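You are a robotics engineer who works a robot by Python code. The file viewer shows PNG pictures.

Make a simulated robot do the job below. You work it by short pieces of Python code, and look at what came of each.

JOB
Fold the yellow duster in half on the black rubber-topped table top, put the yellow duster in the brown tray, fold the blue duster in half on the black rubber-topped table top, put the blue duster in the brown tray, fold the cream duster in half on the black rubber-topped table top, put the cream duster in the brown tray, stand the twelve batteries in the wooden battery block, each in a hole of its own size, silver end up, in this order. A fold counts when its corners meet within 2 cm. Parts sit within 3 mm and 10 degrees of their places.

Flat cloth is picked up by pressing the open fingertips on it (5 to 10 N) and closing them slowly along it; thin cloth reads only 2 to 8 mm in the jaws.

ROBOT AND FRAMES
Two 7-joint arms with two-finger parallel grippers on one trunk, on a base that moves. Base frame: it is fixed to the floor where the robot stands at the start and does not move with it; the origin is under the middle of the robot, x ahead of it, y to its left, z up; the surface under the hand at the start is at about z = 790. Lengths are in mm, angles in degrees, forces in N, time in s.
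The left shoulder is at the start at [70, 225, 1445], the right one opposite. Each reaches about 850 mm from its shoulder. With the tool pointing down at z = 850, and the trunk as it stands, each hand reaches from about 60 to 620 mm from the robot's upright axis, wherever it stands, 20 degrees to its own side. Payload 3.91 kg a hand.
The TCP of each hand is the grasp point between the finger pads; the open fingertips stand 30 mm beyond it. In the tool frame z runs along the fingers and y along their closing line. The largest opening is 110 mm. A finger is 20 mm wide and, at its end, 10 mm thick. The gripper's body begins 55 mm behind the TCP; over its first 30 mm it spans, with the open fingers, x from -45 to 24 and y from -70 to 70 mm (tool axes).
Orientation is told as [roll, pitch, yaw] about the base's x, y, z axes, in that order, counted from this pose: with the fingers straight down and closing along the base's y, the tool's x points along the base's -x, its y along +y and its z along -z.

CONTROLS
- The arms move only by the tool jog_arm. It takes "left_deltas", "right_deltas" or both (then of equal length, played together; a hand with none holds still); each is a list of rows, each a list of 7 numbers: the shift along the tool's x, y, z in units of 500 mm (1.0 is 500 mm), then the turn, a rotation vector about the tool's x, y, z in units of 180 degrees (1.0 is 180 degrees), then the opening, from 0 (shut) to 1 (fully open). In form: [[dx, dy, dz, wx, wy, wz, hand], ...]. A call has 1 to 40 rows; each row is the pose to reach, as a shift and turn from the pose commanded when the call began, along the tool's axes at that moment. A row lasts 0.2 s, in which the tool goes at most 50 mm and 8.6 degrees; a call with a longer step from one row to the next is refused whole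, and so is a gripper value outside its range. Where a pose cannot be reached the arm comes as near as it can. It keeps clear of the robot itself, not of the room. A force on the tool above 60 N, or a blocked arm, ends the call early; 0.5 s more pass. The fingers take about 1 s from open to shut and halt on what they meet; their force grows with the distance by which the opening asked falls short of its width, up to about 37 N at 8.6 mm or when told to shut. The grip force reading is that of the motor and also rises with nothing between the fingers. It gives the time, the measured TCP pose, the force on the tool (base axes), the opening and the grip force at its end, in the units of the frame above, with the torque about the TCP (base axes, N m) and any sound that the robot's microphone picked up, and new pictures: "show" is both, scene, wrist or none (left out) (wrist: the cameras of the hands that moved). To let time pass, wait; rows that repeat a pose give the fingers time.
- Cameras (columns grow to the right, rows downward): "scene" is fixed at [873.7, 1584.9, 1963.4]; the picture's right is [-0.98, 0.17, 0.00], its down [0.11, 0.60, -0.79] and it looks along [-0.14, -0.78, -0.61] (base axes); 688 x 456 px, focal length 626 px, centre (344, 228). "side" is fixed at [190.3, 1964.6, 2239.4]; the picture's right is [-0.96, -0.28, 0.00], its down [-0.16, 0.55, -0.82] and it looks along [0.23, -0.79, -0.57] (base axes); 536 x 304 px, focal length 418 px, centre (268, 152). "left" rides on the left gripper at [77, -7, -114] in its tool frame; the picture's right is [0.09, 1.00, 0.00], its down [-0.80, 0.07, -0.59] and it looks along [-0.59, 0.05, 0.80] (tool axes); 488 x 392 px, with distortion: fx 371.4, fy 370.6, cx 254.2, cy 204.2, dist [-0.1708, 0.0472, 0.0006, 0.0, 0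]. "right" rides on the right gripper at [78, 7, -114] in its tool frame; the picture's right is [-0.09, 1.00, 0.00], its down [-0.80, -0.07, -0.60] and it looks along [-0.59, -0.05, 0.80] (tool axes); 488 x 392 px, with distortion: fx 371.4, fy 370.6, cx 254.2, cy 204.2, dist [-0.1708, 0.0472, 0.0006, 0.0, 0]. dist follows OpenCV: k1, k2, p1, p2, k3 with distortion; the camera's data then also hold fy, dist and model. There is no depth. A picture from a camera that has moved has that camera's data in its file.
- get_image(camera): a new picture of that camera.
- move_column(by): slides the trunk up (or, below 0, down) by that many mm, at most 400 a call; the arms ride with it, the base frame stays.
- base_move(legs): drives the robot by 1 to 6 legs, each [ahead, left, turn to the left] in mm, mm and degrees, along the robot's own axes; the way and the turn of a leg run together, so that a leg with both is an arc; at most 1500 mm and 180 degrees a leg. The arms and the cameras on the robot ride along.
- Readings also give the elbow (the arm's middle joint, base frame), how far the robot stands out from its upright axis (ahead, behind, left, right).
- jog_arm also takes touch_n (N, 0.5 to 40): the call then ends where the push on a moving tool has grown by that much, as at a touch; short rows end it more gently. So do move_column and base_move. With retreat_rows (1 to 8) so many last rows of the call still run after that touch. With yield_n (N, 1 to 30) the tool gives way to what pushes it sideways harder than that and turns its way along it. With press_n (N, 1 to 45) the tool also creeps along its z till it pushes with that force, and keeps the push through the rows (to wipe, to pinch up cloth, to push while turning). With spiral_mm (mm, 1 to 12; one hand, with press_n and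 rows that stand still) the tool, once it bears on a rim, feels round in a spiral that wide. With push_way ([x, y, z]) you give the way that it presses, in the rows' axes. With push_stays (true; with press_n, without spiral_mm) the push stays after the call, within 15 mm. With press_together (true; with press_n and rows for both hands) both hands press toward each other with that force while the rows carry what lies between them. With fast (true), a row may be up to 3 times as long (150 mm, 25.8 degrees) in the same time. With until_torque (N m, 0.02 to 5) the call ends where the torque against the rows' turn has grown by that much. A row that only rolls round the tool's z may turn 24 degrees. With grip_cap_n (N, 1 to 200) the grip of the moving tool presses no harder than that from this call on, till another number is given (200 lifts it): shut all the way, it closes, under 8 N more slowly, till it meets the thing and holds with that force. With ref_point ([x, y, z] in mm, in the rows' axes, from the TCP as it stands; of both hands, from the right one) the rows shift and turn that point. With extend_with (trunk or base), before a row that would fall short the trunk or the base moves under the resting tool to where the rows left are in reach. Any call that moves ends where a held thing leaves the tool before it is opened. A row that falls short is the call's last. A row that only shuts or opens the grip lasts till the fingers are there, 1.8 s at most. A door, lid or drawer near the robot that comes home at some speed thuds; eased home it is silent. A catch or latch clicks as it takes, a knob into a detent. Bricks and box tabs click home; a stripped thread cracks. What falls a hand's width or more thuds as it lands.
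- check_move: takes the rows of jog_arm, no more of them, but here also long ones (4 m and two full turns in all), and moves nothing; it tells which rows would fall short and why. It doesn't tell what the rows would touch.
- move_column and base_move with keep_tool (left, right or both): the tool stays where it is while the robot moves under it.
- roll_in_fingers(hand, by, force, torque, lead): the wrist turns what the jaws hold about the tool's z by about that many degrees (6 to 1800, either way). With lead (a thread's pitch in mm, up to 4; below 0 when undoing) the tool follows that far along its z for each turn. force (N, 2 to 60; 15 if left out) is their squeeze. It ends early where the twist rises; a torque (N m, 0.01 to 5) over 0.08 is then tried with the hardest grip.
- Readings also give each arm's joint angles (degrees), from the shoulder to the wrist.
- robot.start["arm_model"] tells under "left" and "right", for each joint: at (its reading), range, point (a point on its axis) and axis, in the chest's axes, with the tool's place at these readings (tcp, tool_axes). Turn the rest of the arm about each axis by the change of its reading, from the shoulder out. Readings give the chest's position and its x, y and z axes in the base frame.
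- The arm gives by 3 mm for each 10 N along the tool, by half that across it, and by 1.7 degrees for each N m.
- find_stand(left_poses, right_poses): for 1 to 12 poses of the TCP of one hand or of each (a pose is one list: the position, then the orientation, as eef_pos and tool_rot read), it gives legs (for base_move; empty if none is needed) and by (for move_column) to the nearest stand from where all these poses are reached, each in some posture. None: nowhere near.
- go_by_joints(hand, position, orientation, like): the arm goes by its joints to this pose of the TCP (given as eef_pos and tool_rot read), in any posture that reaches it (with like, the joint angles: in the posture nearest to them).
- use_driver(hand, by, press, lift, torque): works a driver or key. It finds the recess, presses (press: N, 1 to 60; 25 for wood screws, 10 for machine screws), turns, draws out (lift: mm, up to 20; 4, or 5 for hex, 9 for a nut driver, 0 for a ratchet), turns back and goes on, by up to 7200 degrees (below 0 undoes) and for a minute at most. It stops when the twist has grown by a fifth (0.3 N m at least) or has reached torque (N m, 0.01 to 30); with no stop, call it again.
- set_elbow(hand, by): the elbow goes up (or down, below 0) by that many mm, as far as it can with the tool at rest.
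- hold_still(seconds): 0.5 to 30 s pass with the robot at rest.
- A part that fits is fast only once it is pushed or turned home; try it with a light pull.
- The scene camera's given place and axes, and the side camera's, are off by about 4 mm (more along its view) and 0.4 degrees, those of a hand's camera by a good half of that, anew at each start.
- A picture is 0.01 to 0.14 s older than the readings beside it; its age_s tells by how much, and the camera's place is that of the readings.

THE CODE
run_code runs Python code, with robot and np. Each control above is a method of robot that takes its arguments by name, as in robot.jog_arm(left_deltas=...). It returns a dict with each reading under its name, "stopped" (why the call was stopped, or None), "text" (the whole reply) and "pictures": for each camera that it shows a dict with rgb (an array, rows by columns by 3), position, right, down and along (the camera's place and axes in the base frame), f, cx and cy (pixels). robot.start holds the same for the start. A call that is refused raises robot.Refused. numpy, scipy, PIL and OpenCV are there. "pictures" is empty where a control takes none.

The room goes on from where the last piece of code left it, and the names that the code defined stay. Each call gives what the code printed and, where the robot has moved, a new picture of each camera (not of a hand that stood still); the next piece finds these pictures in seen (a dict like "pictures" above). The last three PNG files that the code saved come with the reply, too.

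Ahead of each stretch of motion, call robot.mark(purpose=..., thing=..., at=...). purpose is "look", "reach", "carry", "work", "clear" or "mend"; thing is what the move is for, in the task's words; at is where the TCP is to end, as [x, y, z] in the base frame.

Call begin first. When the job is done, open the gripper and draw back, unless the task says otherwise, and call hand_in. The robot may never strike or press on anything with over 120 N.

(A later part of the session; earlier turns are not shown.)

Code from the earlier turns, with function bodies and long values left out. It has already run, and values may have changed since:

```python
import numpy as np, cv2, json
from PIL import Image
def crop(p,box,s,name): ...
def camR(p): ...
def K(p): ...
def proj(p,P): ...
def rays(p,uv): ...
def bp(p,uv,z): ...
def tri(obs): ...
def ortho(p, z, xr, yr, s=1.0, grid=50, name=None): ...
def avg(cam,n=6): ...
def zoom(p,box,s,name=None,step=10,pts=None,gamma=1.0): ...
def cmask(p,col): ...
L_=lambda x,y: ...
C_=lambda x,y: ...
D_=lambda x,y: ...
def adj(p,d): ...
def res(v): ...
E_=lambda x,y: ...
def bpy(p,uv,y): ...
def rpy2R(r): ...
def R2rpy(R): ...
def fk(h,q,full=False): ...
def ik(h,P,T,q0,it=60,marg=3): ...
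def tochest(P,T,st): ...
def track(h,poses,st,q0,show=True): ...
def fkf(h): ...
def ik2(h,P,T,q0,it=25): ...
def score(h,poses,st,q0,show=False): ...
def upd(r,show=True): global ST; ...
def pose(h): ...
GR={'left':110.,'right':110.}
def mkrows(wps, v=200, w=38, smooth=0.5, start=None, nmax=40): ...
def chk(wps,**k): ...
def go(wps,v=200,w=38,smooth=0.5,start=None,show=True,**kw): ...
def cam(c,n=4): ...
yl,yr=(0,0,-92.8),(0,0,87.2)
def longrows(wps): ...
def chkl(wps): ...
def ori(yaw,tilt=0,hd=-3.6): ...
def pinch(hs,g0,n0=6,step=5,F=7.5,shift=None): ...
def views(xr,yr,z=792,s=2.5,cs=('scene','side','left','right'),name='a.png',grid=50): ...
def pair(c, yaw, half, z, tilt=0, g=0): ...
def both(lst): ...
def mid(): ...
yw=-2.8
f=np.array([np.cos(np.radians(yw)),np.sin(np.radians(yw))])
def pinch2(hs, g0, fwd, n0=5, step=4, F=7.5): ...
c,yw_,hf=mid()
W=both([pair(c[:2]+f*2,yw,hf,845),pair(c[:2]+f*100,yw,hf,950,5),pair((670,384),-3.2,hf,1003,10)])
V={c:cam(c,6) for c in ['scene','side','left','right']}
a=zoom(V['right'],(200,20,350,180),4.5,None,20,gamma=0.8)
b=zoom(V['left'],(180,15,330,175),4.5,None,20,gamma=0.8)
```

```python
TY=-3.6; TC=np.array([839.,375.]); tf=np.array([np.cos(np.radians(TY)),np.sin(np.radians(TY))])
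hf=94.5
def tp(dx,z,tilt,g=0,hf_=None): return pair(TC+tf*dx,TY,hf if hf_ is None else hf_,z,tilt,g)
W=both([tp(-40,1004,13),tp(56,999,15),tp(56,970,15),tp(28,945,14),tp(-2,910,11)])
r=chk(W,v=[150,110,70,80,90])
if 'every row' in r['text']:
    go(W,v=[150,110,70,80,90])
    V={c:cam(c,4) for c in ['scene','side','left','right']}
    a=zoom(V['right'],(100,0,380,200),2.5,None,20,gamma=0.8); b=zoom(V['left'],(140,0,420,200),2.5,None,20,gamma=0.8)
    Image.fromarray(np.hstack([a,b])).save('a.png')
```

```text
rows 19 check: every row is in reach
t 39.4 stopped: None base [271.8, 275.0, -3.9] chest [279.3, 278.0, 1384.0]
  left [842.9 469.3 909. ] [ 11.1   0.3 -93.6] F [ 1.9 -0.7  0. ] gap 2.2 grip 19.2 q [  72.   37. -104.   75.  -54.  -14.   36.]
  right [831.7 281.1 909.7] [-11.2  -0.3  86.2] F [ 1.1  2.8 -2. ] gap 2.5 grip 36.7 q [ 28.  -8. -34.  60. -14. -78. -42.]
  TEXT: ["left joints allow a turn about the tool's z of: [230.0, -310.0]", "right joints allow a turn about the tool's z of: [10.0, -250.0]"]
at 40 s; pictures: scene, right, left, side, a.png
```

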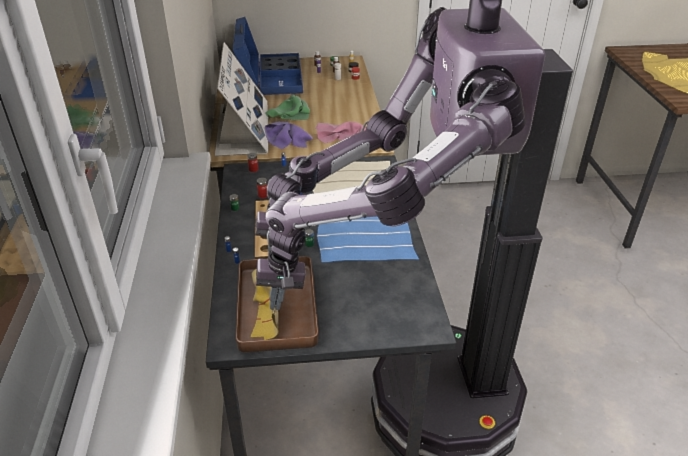

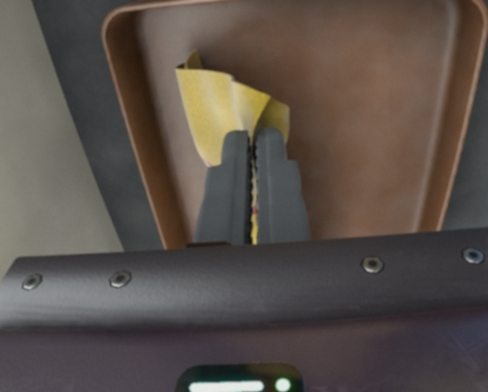

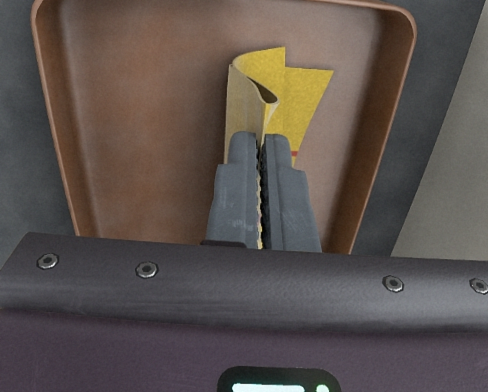

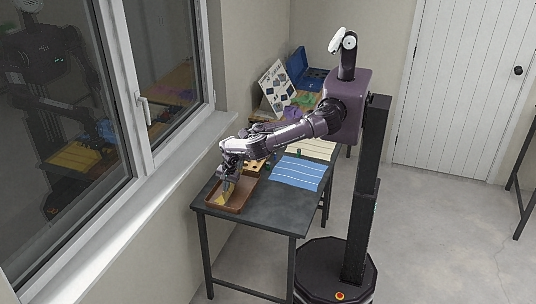

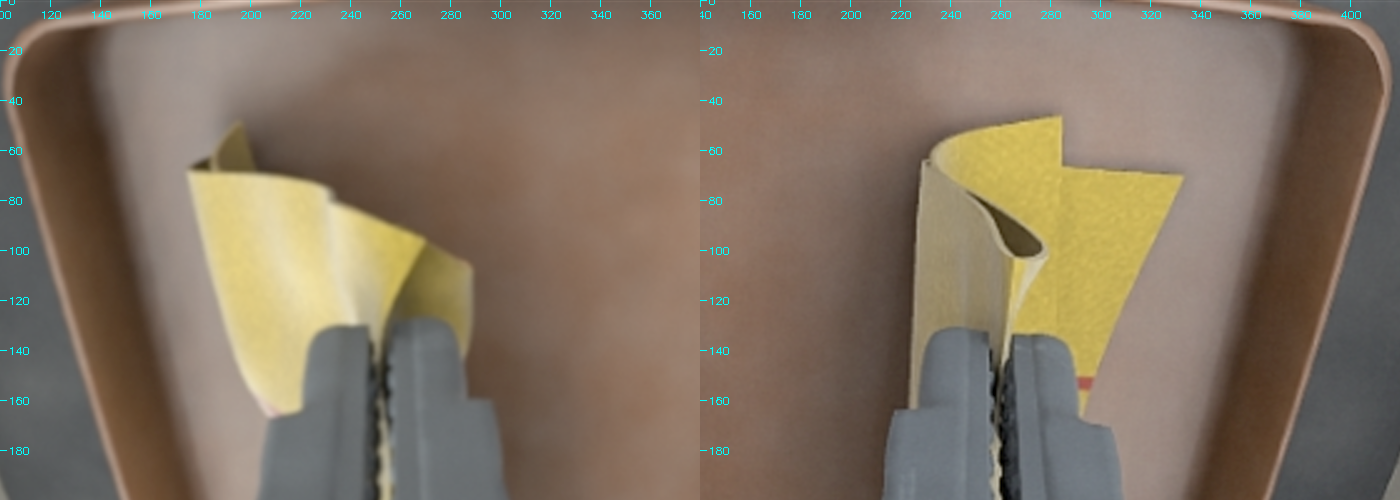

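```python
V={c:cam(c,8) for c in ['scene','side','left','right']}
a=zoom(V['right'],(160,30,310,180),4.5,None,20,gamma=0.9); b=zoom(V['left'],(205,30,355,180),4.5,None,20,gamma=1.3)
Image.fromarray(np.hstack([a,b])).save('a.png')
a=zoom(V['scene'],(235,265,305,350),9,None,10,gamma=0.9); b=zoom(V['side'],(205,160,250,211),15,None,10,gamma=0.9)
Image.fromarray(np.hstack([a,b])).save('b.png')
print(bp(V['left'],[(284,47),(333,70),(233,62)],795).round(), bp(V['right'],[(195,50),(176,68),(288,106)],795).round())
```

```text
[[884. 494. 795.]
 [918. 479. 795.]
 [852. 485. 795.]] [[889. 252. 795.]
 [905. 262. 795.]
 [835. 295. 795.]]
at 40 s; pictures: a.png, b.png
```

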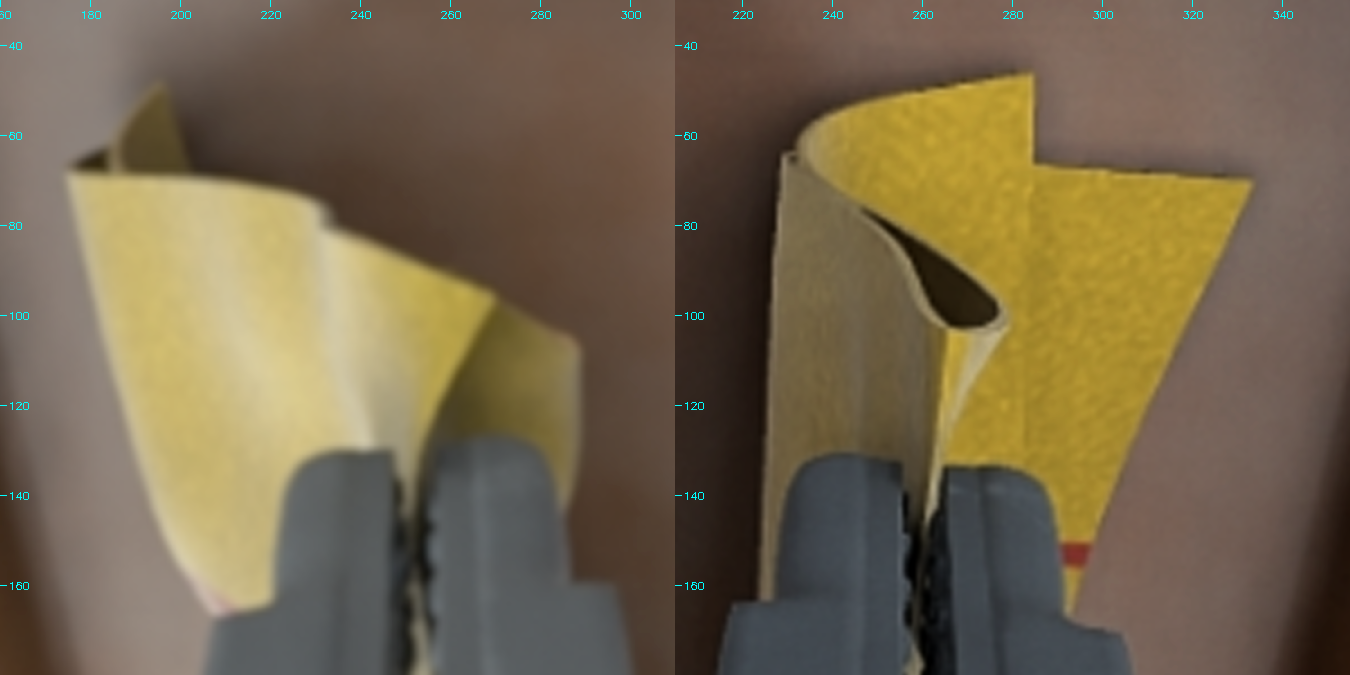

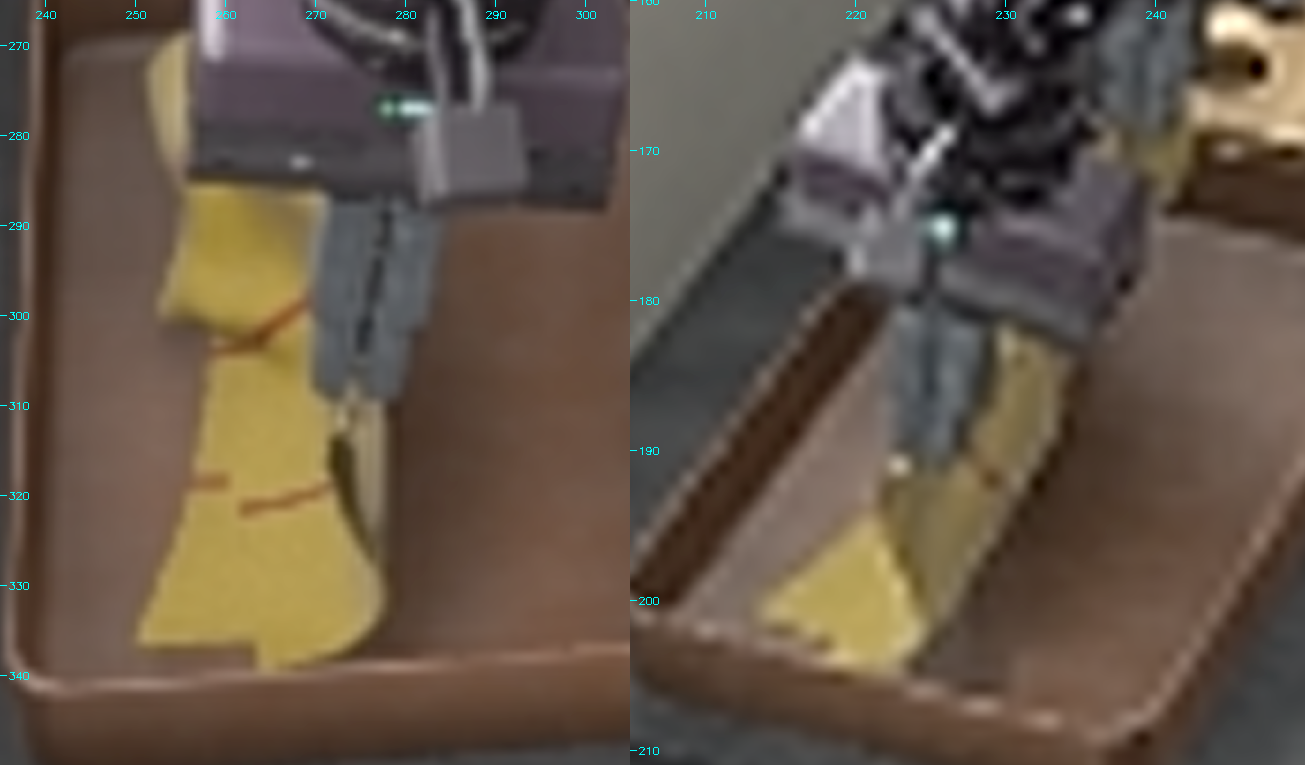

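```python
W=both([tp(-42,901,9),tp(-61,866,6),tp(-65,833,4)])
go(W,v=[70,70,60])
V=views((730,960),(215,545),z=795,s=2.1)
```

```text
t 42.4 stopped: None base [271.8, 275.0, -3.9] chest [278.3, 277.8, 1385.0]
  left [779.8 473.2 833.5] [  4.   -0.3 -93.6] F [3.9 0.3 2.7] gap 2.2 grip 19.2 q [  64.   35. -107.   71.  -50.  -12.   35.]
  right [768.5 284.7 833.7] [-3.9  0.1 86.7] F [2.  2.7 1.6] gap 2.5 grip 37.4 q [ 24.  -8. -36.  53. -20. -74. -35.]
  TEXT: ["left joints allow a turn about the tool's z of: [230.0, -300.0]", "right joints allow a turn about the tool's z of: [0.0, -250.0]"]
at 42 s; pictures: scene, right, left, side, a.png
```

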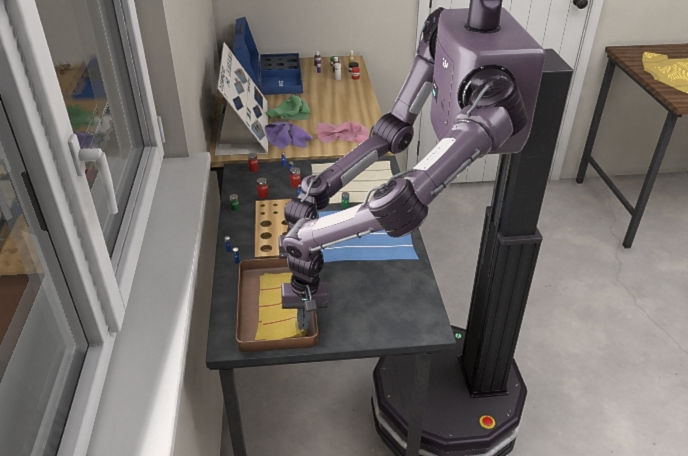

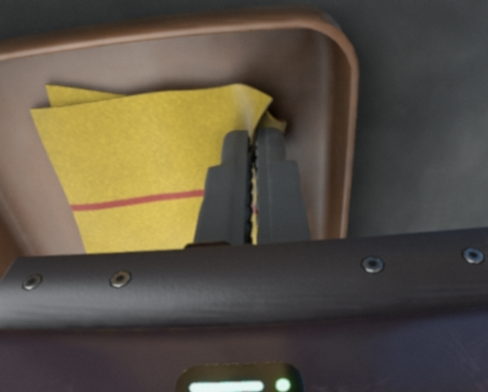

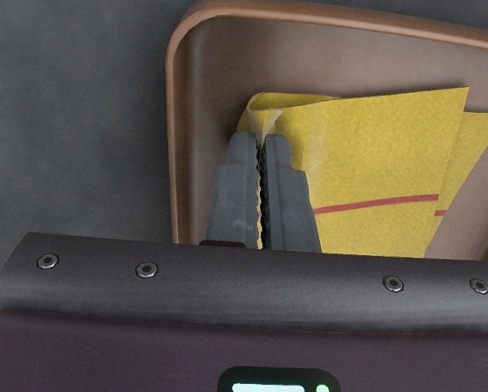

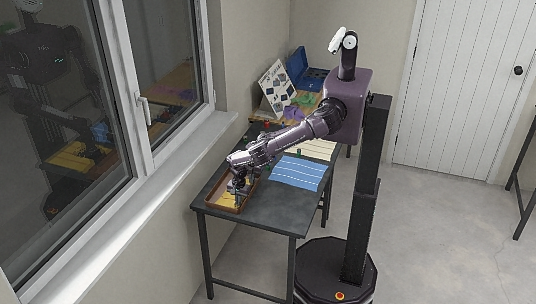

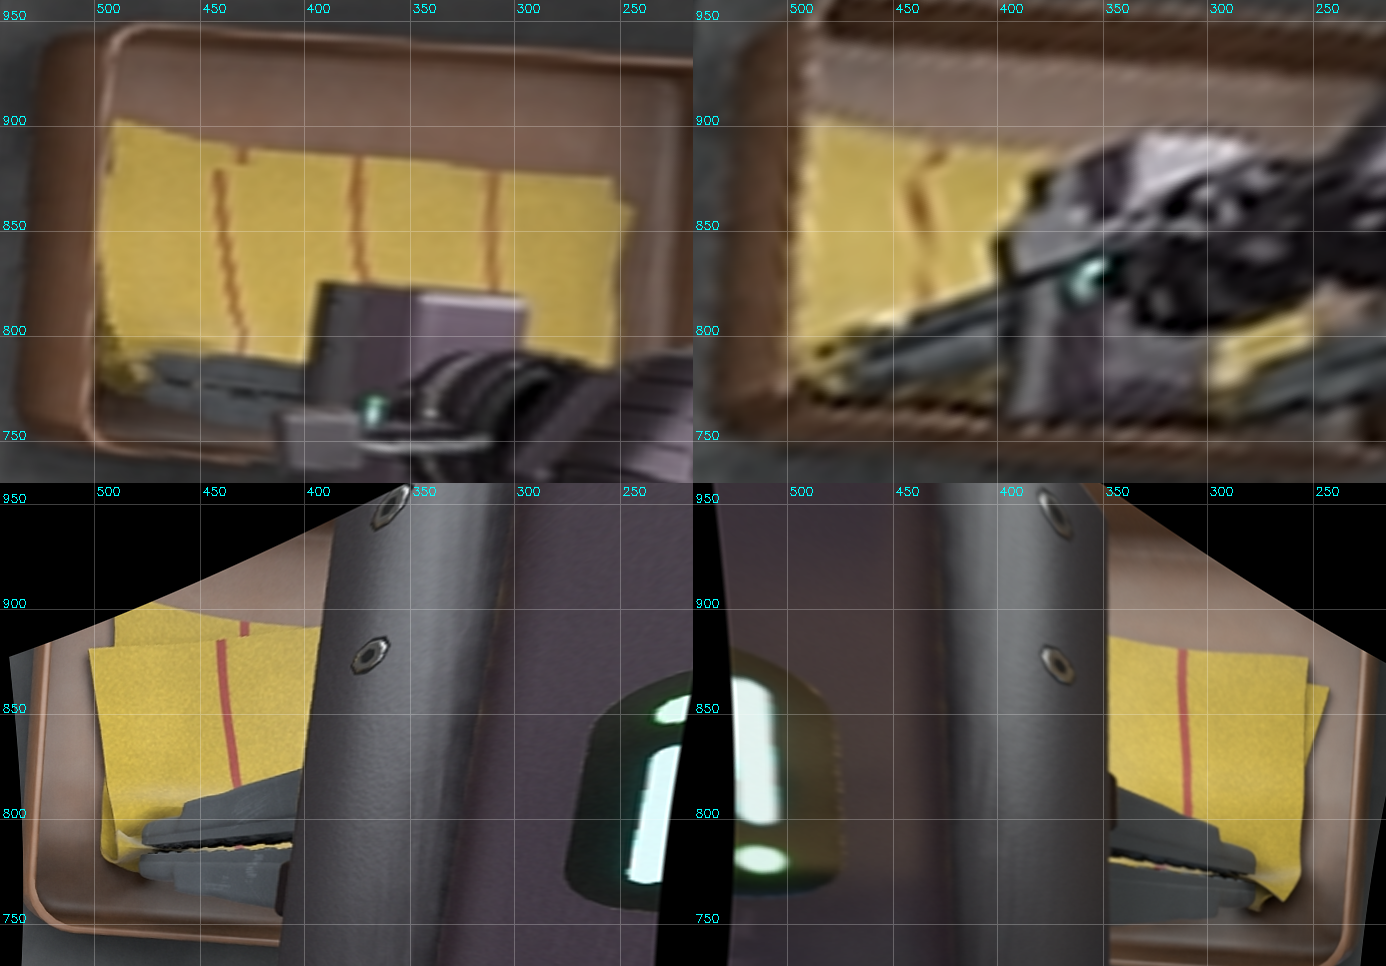

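```python
robot.mark(purpose='clear',thing='yellow duster',at=[815,472,868])
W=both([tp(-61,837,3,22),tp(-60,866,0,22),tp(-25,868,0,22)])
go(W,v=[12,70,90],smooth=0.3)
V=views((730,960),(215,545),z=795,s=2.1)
```

```text
t 44.5 stopped: None base [271.8, 275.0, -3.9] chest [279.2, 277.8, 1384.9]
  left [819.6 470.5 868.5] [  0.    0.1 -93.6] F [-0.4  1.8  0.5] gap 22.3 grip 0.1 q [  69.   30. -105.   61.  -59.   -4.   33.]
  right [808.2 282.2 868.1] [-0.1  0.1 86.3] F [-0.3  3.  -1.6] gap 22.3 grip 0.0 q [ 35. -12. -29.  42. -31. -76. -29.]
  TEXT: ["left joints allow a turn about the tool's z of: [230.0, -320.0]", "right joints allow a turn about the tool's z of: [0.0, -180.0]"]
at 44 s; pictures: scene, right, left, side, a.png
```

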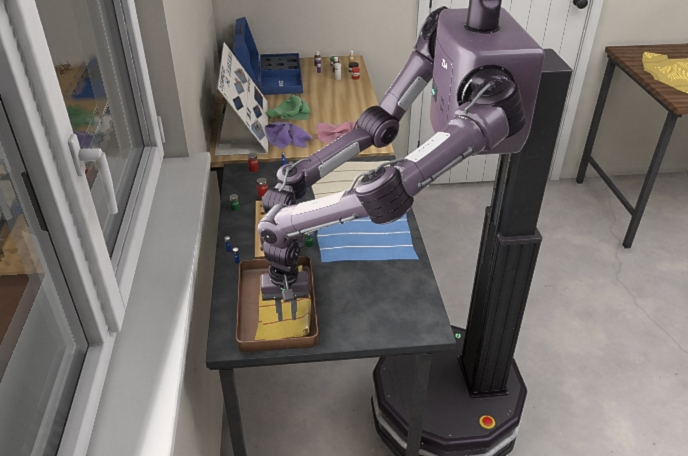

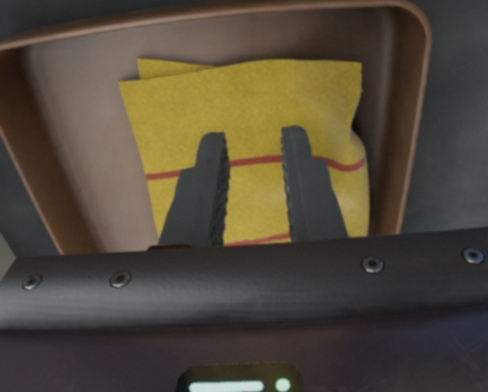

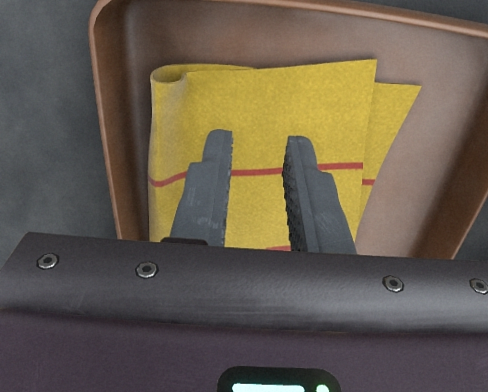

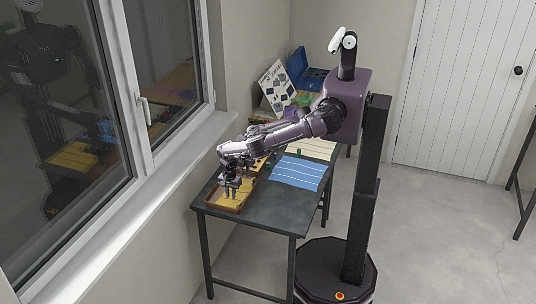

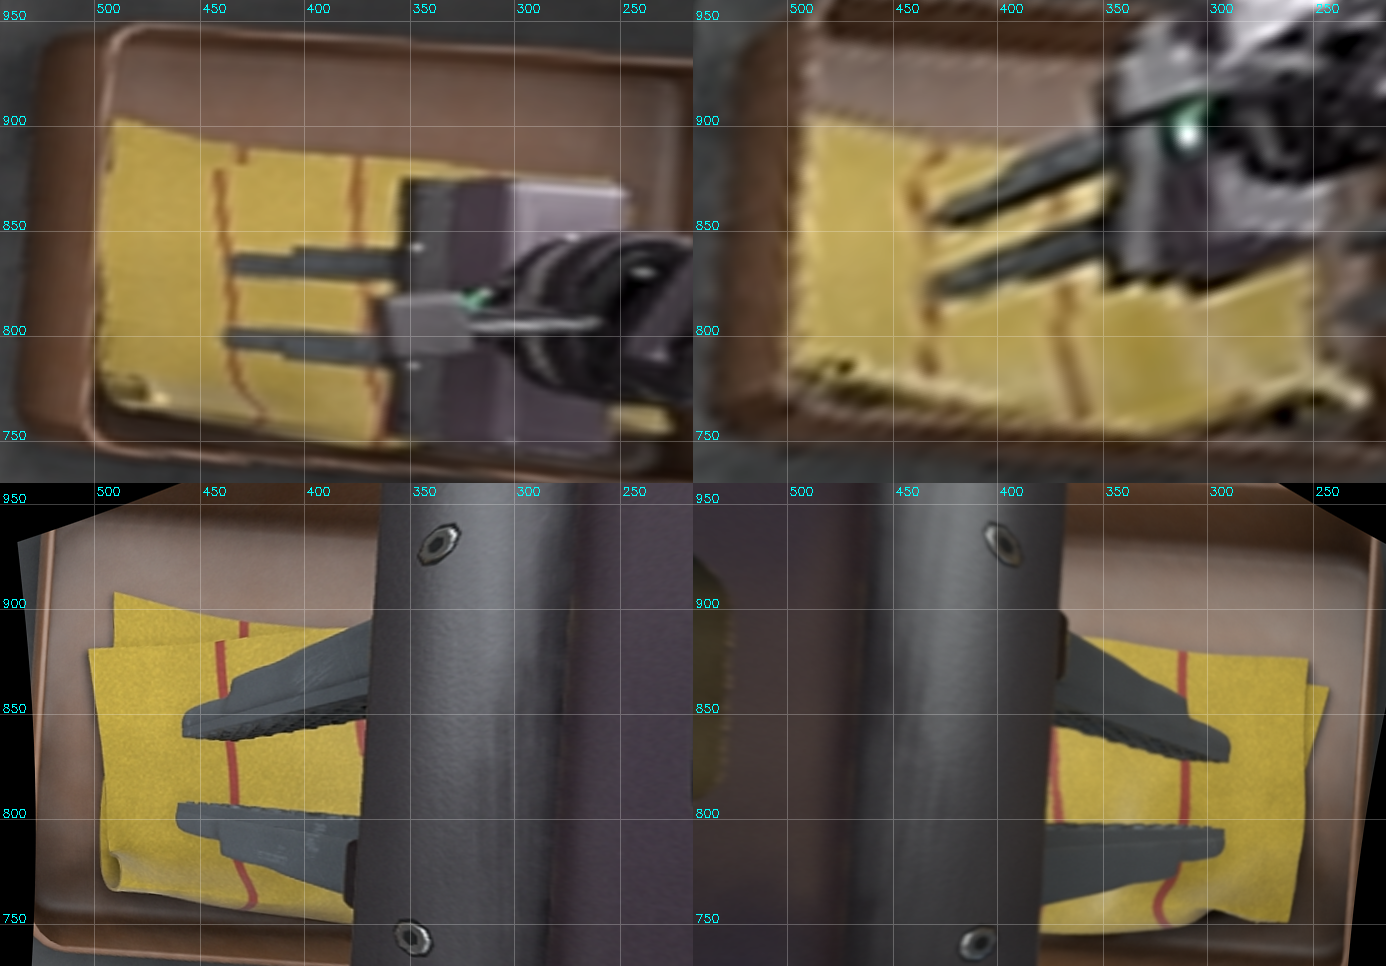

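```python
def slide(mv,F=5,n0=4,n=6):
    rows={}
    for h,d in mv.items():
        _,Rs=pose(h); d=Rs.T@np.array([*d,0.]); rr=[]
        for s in [0]*n0+list((1-np.cos(np.pi*np.arange(1,n+1)/n))/2)+[1]:
            rr.append([float(d[0]*s/500),float(d[1]*s/500),0.,0.,0.,0.,float(GR[h]/110)])
        rows[h+'_deltas']=rr
    return upd(robot.jog_arm(**rows,press_n=F))
oL,oR=ori(-93.6),ori(86.4)
chkl({'left':[((850,478,831),oL,22),((874,467,824),oL,22)],'right':[((830,276,831),oR,22),((819,267,824),oR,22)]})
W={'left':[((845,477,850),oL,22),((850,478,831),oL,22)],'right':[((826,277,850),oR,22),((830,276,831),oR,22)]}
r=chk(W,v=80)
if 'every row' in r['text']:
    robot.mark(purpose='mend',thing='yellow duster',at=[874,467,825])
    go(W,v=80,smooth=0.3)
    slide({'left':(25,-11),'right':(-11,-9)})
    V=views((730,960),(215,545),z=795,s=2.1)
```

```text
right hand would fall short: row 1 (row 1: the arm would meet the robot's body; short by 22.0 mm and 0.0 degrees; the last pose is in reach with the trunk moved by -100.0 mm; with extend_with the robot looks for a place from which the rows are in reach)
rows 6 check: right hand would fall short: row 4, 5, 6 (row 4: the arm would meet the robot's body; short by 11.0 mm and 0.0 degrees; the last pose is in reach with the trunk moved by -100.0 mm; with extend_with the robot looks for a place from which the rows are in reach)
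at 44 s; pictures: scene, side
```

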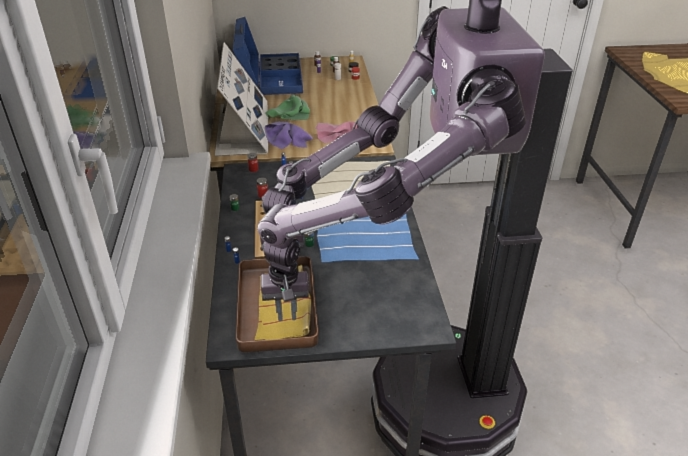

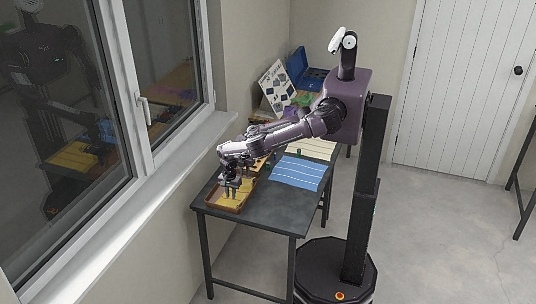

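```python
W={'left':[((845,477,850),oL,22),((850,478,831),oL,22)]}
r=chk(W,v=80)
if 'every row' in r['text']:
    robot.mark(purpose='mend',thing='yellow duster',at=[874,467,825])
    go(W,v=80,smooth=0.3)
    slide({'left':(23,-11)})
    V=views((730,960),(215,545),z=795,s=2.1)
```

```text
rows 6 check: every row is in reach
t 46.2 stopped: None base [271.8, 275.1, -3.9] chest [279.6, 277.6, 1384.9]
  left [850.8 477.9 830.2] [  0.    0.1 -93.7] F [ 2.4 -0.4  0.8] gap 22.3 grip 0.2 q [  65.   19. -107.   39.  -56.    3.   25.]
  right [808.3 282.  867.6] [-0.1  0.1 86.3] F [-0.1  3.  -1.4] gap 22.3 grip 0.0 q [ 35. -12. -29.  42. -31. -76. -29.]
  TEXT: ["left joints allow a turn about the tool's z of: [220.0, -360.0]"]
t 48.8 stopped: None base [271.8, 275.0, -3.9] chest [278.5, 277.3, 1385.0]
  left [875.8 467.4 827.6] [ -0.1   0.1 -93.7] F [0.6 1.3 5.4] gap 22.2 grip 0.1 q [  63.    4. -116.   12.  -55.   18.   21.]
  right [807.8 281.8 867.9] [-0.1  0.1 86.3] F [ 0.6  2.8 -0.7] gap 22.3 grip 0.1 q [ 35. -12. -29.  42. -31. -76. -29.]
  TEXT: ["left joints allow a turn about the tool's z of: [220.0, -150.0]"]
at 49 s; pictures: scene, left, side, a.png
```

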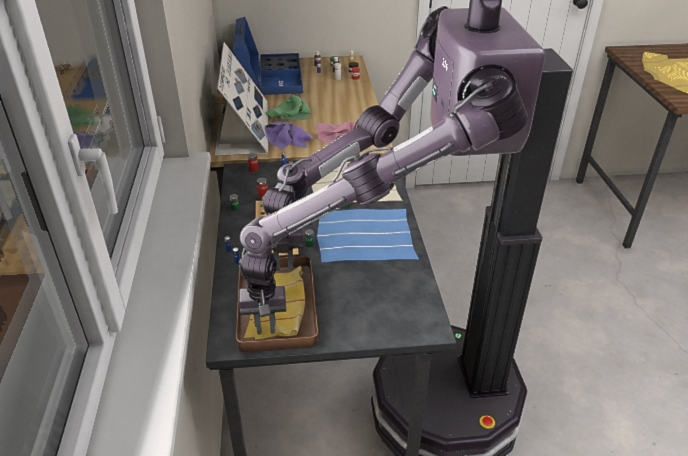

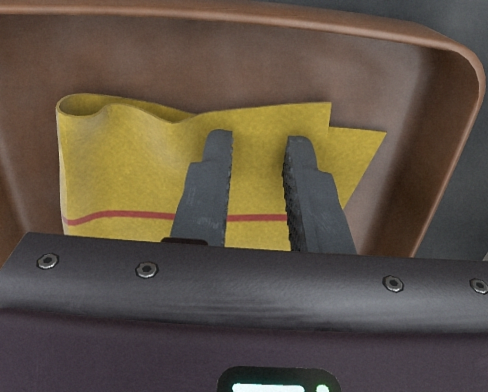

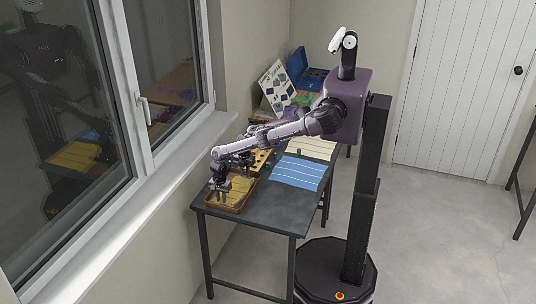

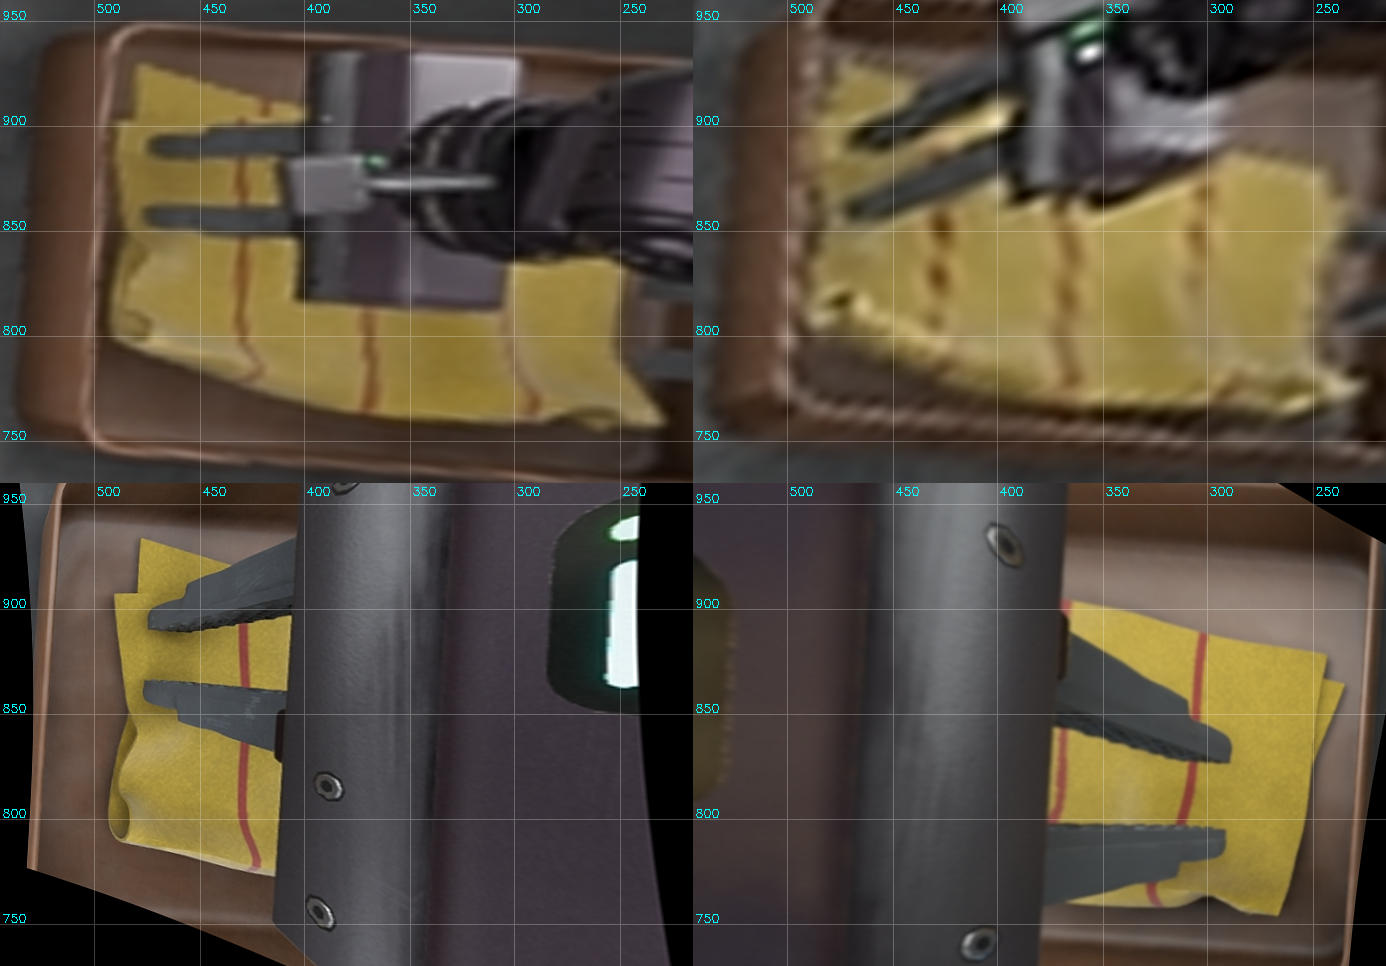

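```python
p=cam('left',6)
ortho(p,797,(830,960),(440,540),7,10,name='a.png')
for tl in (18,22,26):
    o_=ori(-93.6,tl)
    print(tl,end=' '); chkl({'left':[((876,468,845),ori(-93.6,4),10),((888,491,842),o_,0),((888,491,827),o_,0),((912,489,826),o_,0)]})
```

```text
18 every row is in reach
22 every row is in reach
26 every row is in reach
at 49 s; pictures: scene, side, a.png
```

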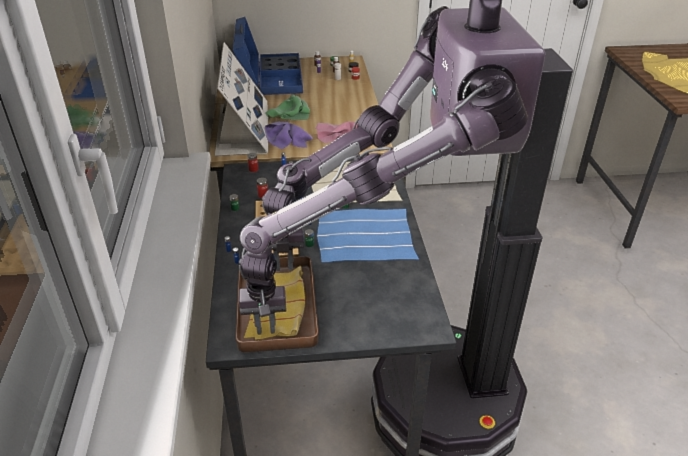

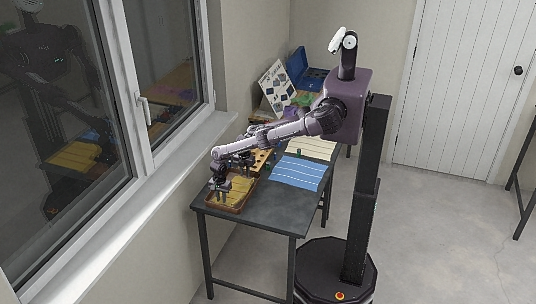

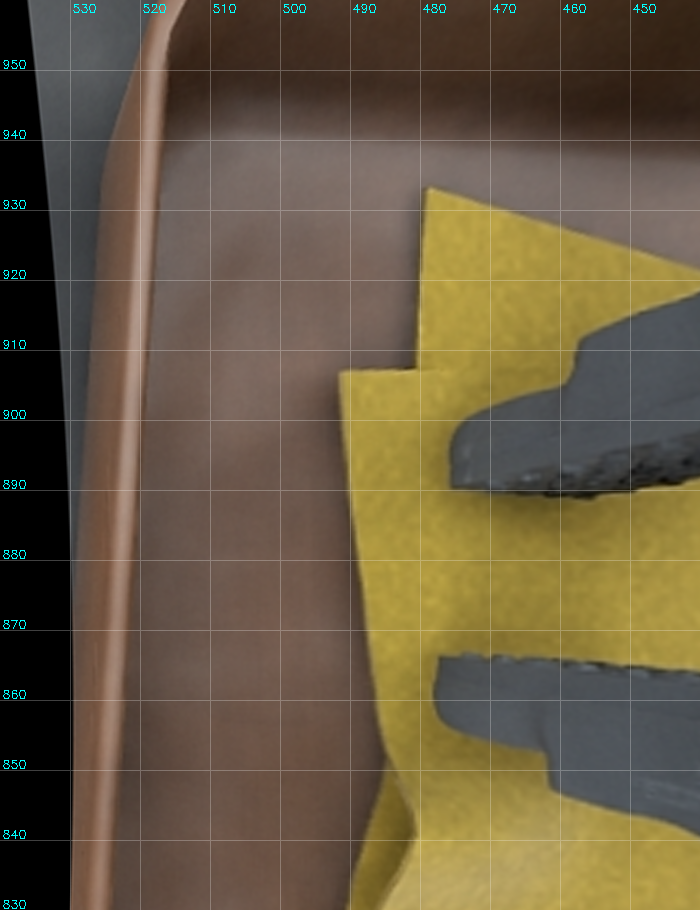

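```python
def slide(mv,F=5,n0=4,n=6):
    rows={}
    for h,d in mv.items():
        _,Rs=pose(h); d=Rs.T@np.array([*d,0.]); rr=[]; pw=[float(x) for x in Rs.T@np.array([0,0,-1.])]
        for s in [0]*n0+list((1-np.cos(np.pi*np.arange(1,n+1)/n))/2)+[1]:
            rr.append([float(d[0]*s/500),float(d[1]*s/500),float(d[2]*s/500),0.,0.,0.,float(GR[h]/110)])
        rows[h+'_deltas']=rr
    return upd(robot.jog_arm(**rows,press_n=F,push_way=pw))
o_=ori(-93.6,18)
W={'left':[((874,468,846),ori(-93.6,3),22),((892,491,846),o_,0),((894,492,832),o_,0)]}
r=chk(W,v=60)
if 'every row' in r['text']:
    robot.mark(purpose='mend',thing='yellow duster',at=[915,490,827])
    go(W,v=60,smooth=0.3)
    p=cam('left',4); ortho(p,797,(830,960),(440,540),7,10,name='a.png')
```

```text
rows 8 check: every row is in reach
t 50.4 stopped: None base [271.8, 275.0, -3.9] chest [279.5, 277.7, 1384.7]
  left [890.8 491.8 831.3] [ 18.   -0.1 -93.5] F [3.  1.2 1. ] gap 0.0 grip 27.2 q [ 52.  30. -80.  51. -42. -21.   7.]
  right [808.5 281.7 867.7] [-0.1  0.1 86.3] F [1.2 2.9 1.7] gap 22.3 grip 0.0 q [ 35. -12. -29.  42. -31. -76. -29.]
  TEXT: ["left joints allow a turn about the tool's z of: [220.0, -300.0]"]
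at 50 s; pictures: scene, left, side, a.png
```

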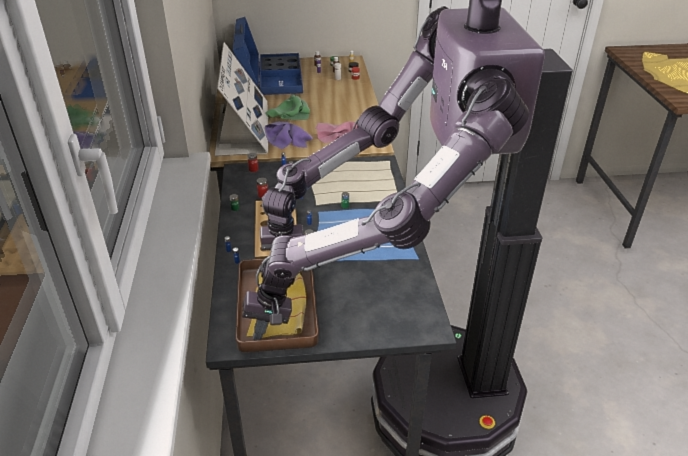

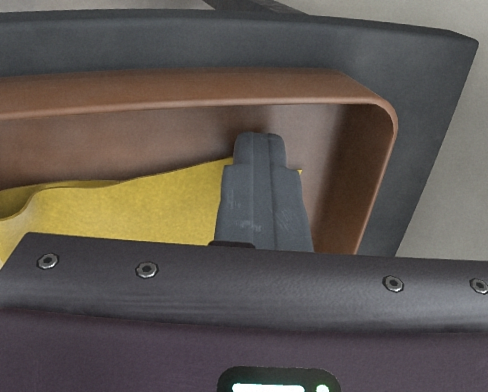

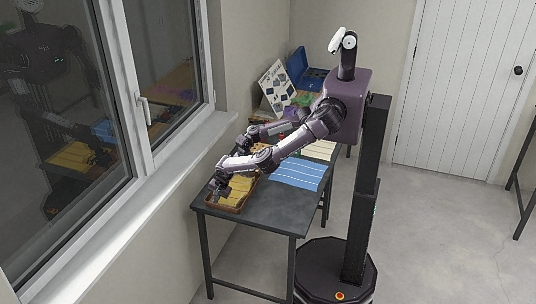

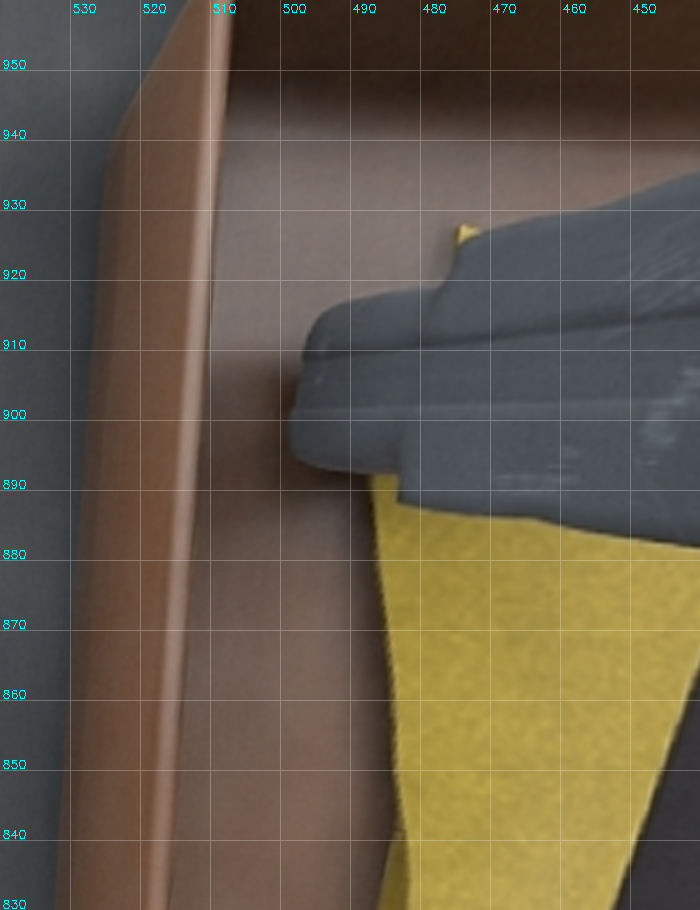

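```python
go({'left':[((891,488,830),o_,0)]},v=30,smooth=0.2,show=False)
slide({'left':(23,-2)},n0=3)
V=views((730,960),(215,545),z=797,s=2.1)
```

```text
t 53.5 stopped: None base [271.8, 275.0, -3.9] chest [278.6, 277.7, 1384.7]
  left [914.6 486.1 828.3] [ 18.1  -0.2 -93.6] F [0.7 2.3 4.2] gap 0.0 grip 26.4 q [ 54.  24. -80.  40. -41. -18.   3.]
  right [808.1 282.  867.9] [-0.1  0.1 86.3] F [ 0.3  3.6 -0.1] gap 22.3 grip 0.0 q [ 35. -12. -29.  42. -31. -76. -29.]
  TEXT: ["left joints allow a turn about the tool's z of: [220.0, -320.0]"]
at 53 s; pictures: scene, left, side, a.png
```

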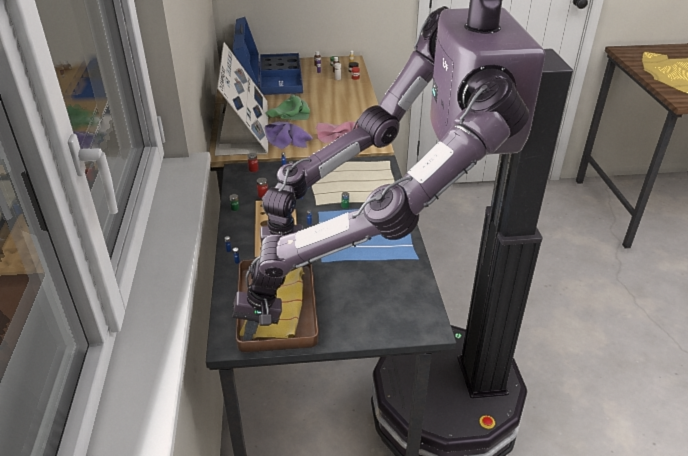

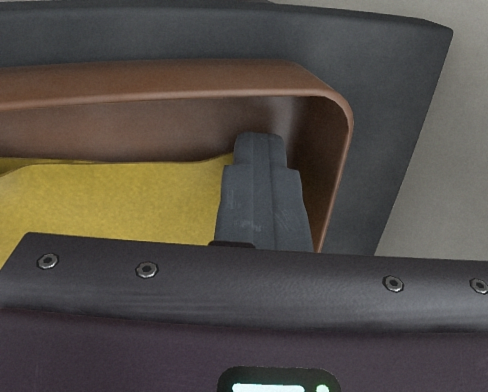

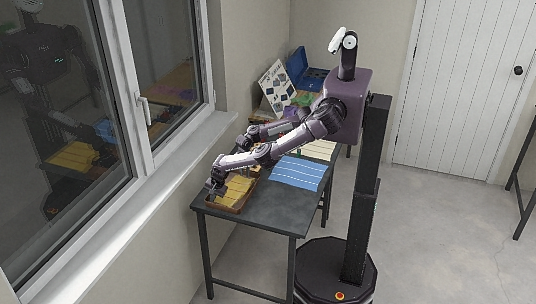

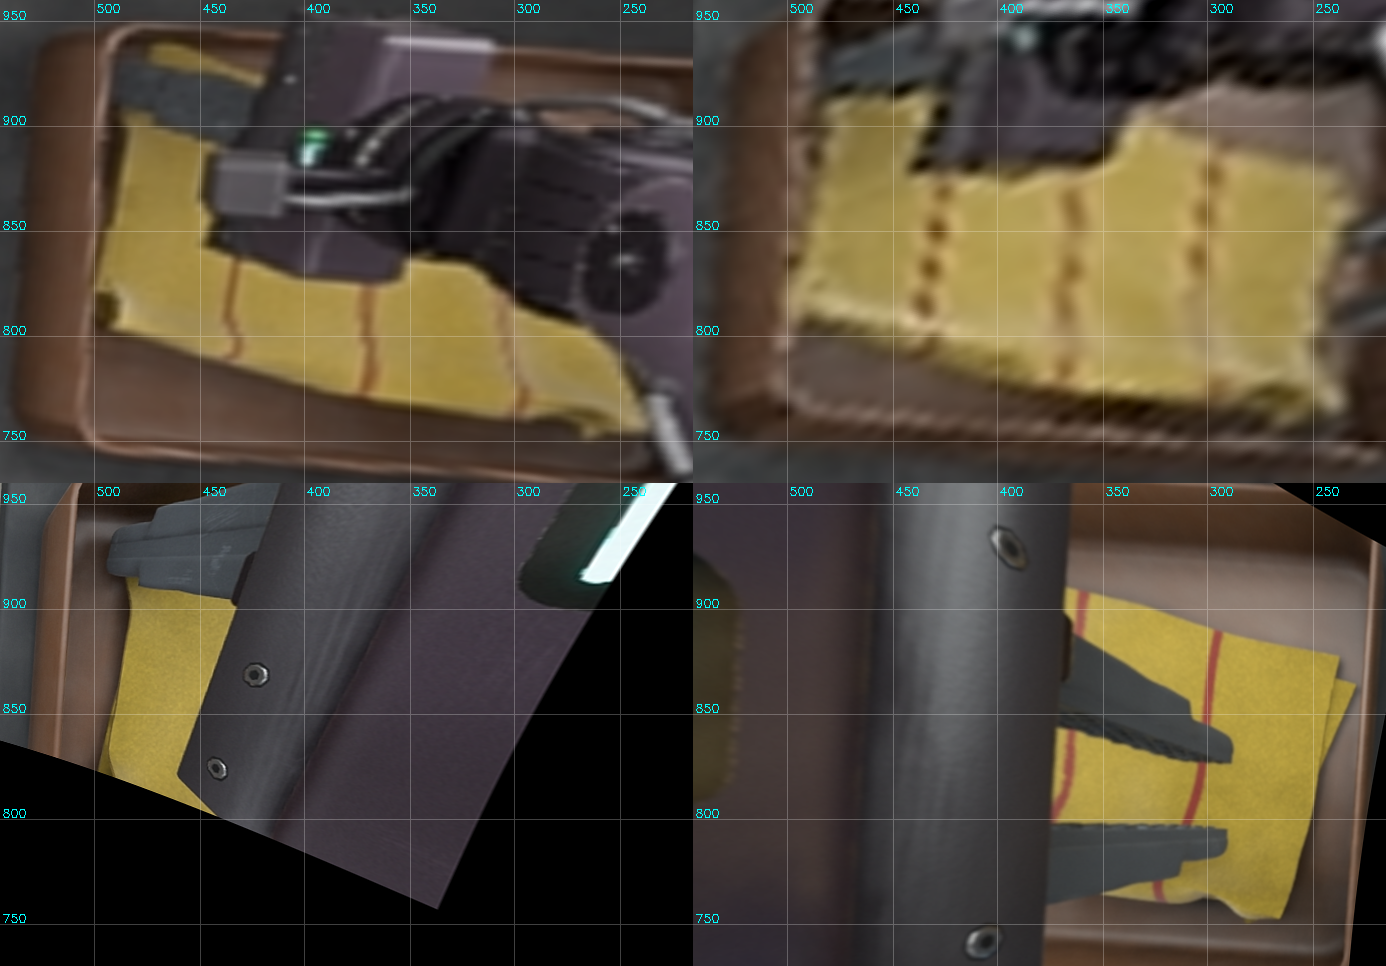

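```python
robot.mark(purpose='clear',thing='yellow duster',at=[870,465,880])
go({'left':[((912,486,850),o_,0),((870,465,880),ori(-93.6,10),22)]},v=[60,100],smooth=0.3)
V=views((730,960),(215,545),z=797,s=2.1)
a=ortho(V['left'],797,(860,960),(440,520),7,10); b=ortho(V['right'],797,(820,920),(210,290),7,10)
Image.fromarray(np.hstack([a,b])).save('b.png')
```

```text
t 55.4 stopped: None base [271.8, 275.1, -3.9] chest [279.5, 277.8, 1384.7]
  left [869.3 464.7 878.4] [  9.9   0.2 -93.6] F [0.1 1.8 3.2] gap 22.3 grip 0.0 q [ 56.  30. -76.  57. -59. -25.  15.]
  right [808.4 282.  867.7] [-0.1  0.1 86.3] F [-0.4  3.6 -0.7] gap 22.3 grip 0.0 q [ 35. -12. -29.  42. -31. -76. -29.]
  TEXT: ["left joints allow a turn about the tool's z of: [230.0, -300.0]"]
at 55 s; pictures: scene, left, side, a.png, b.png
```

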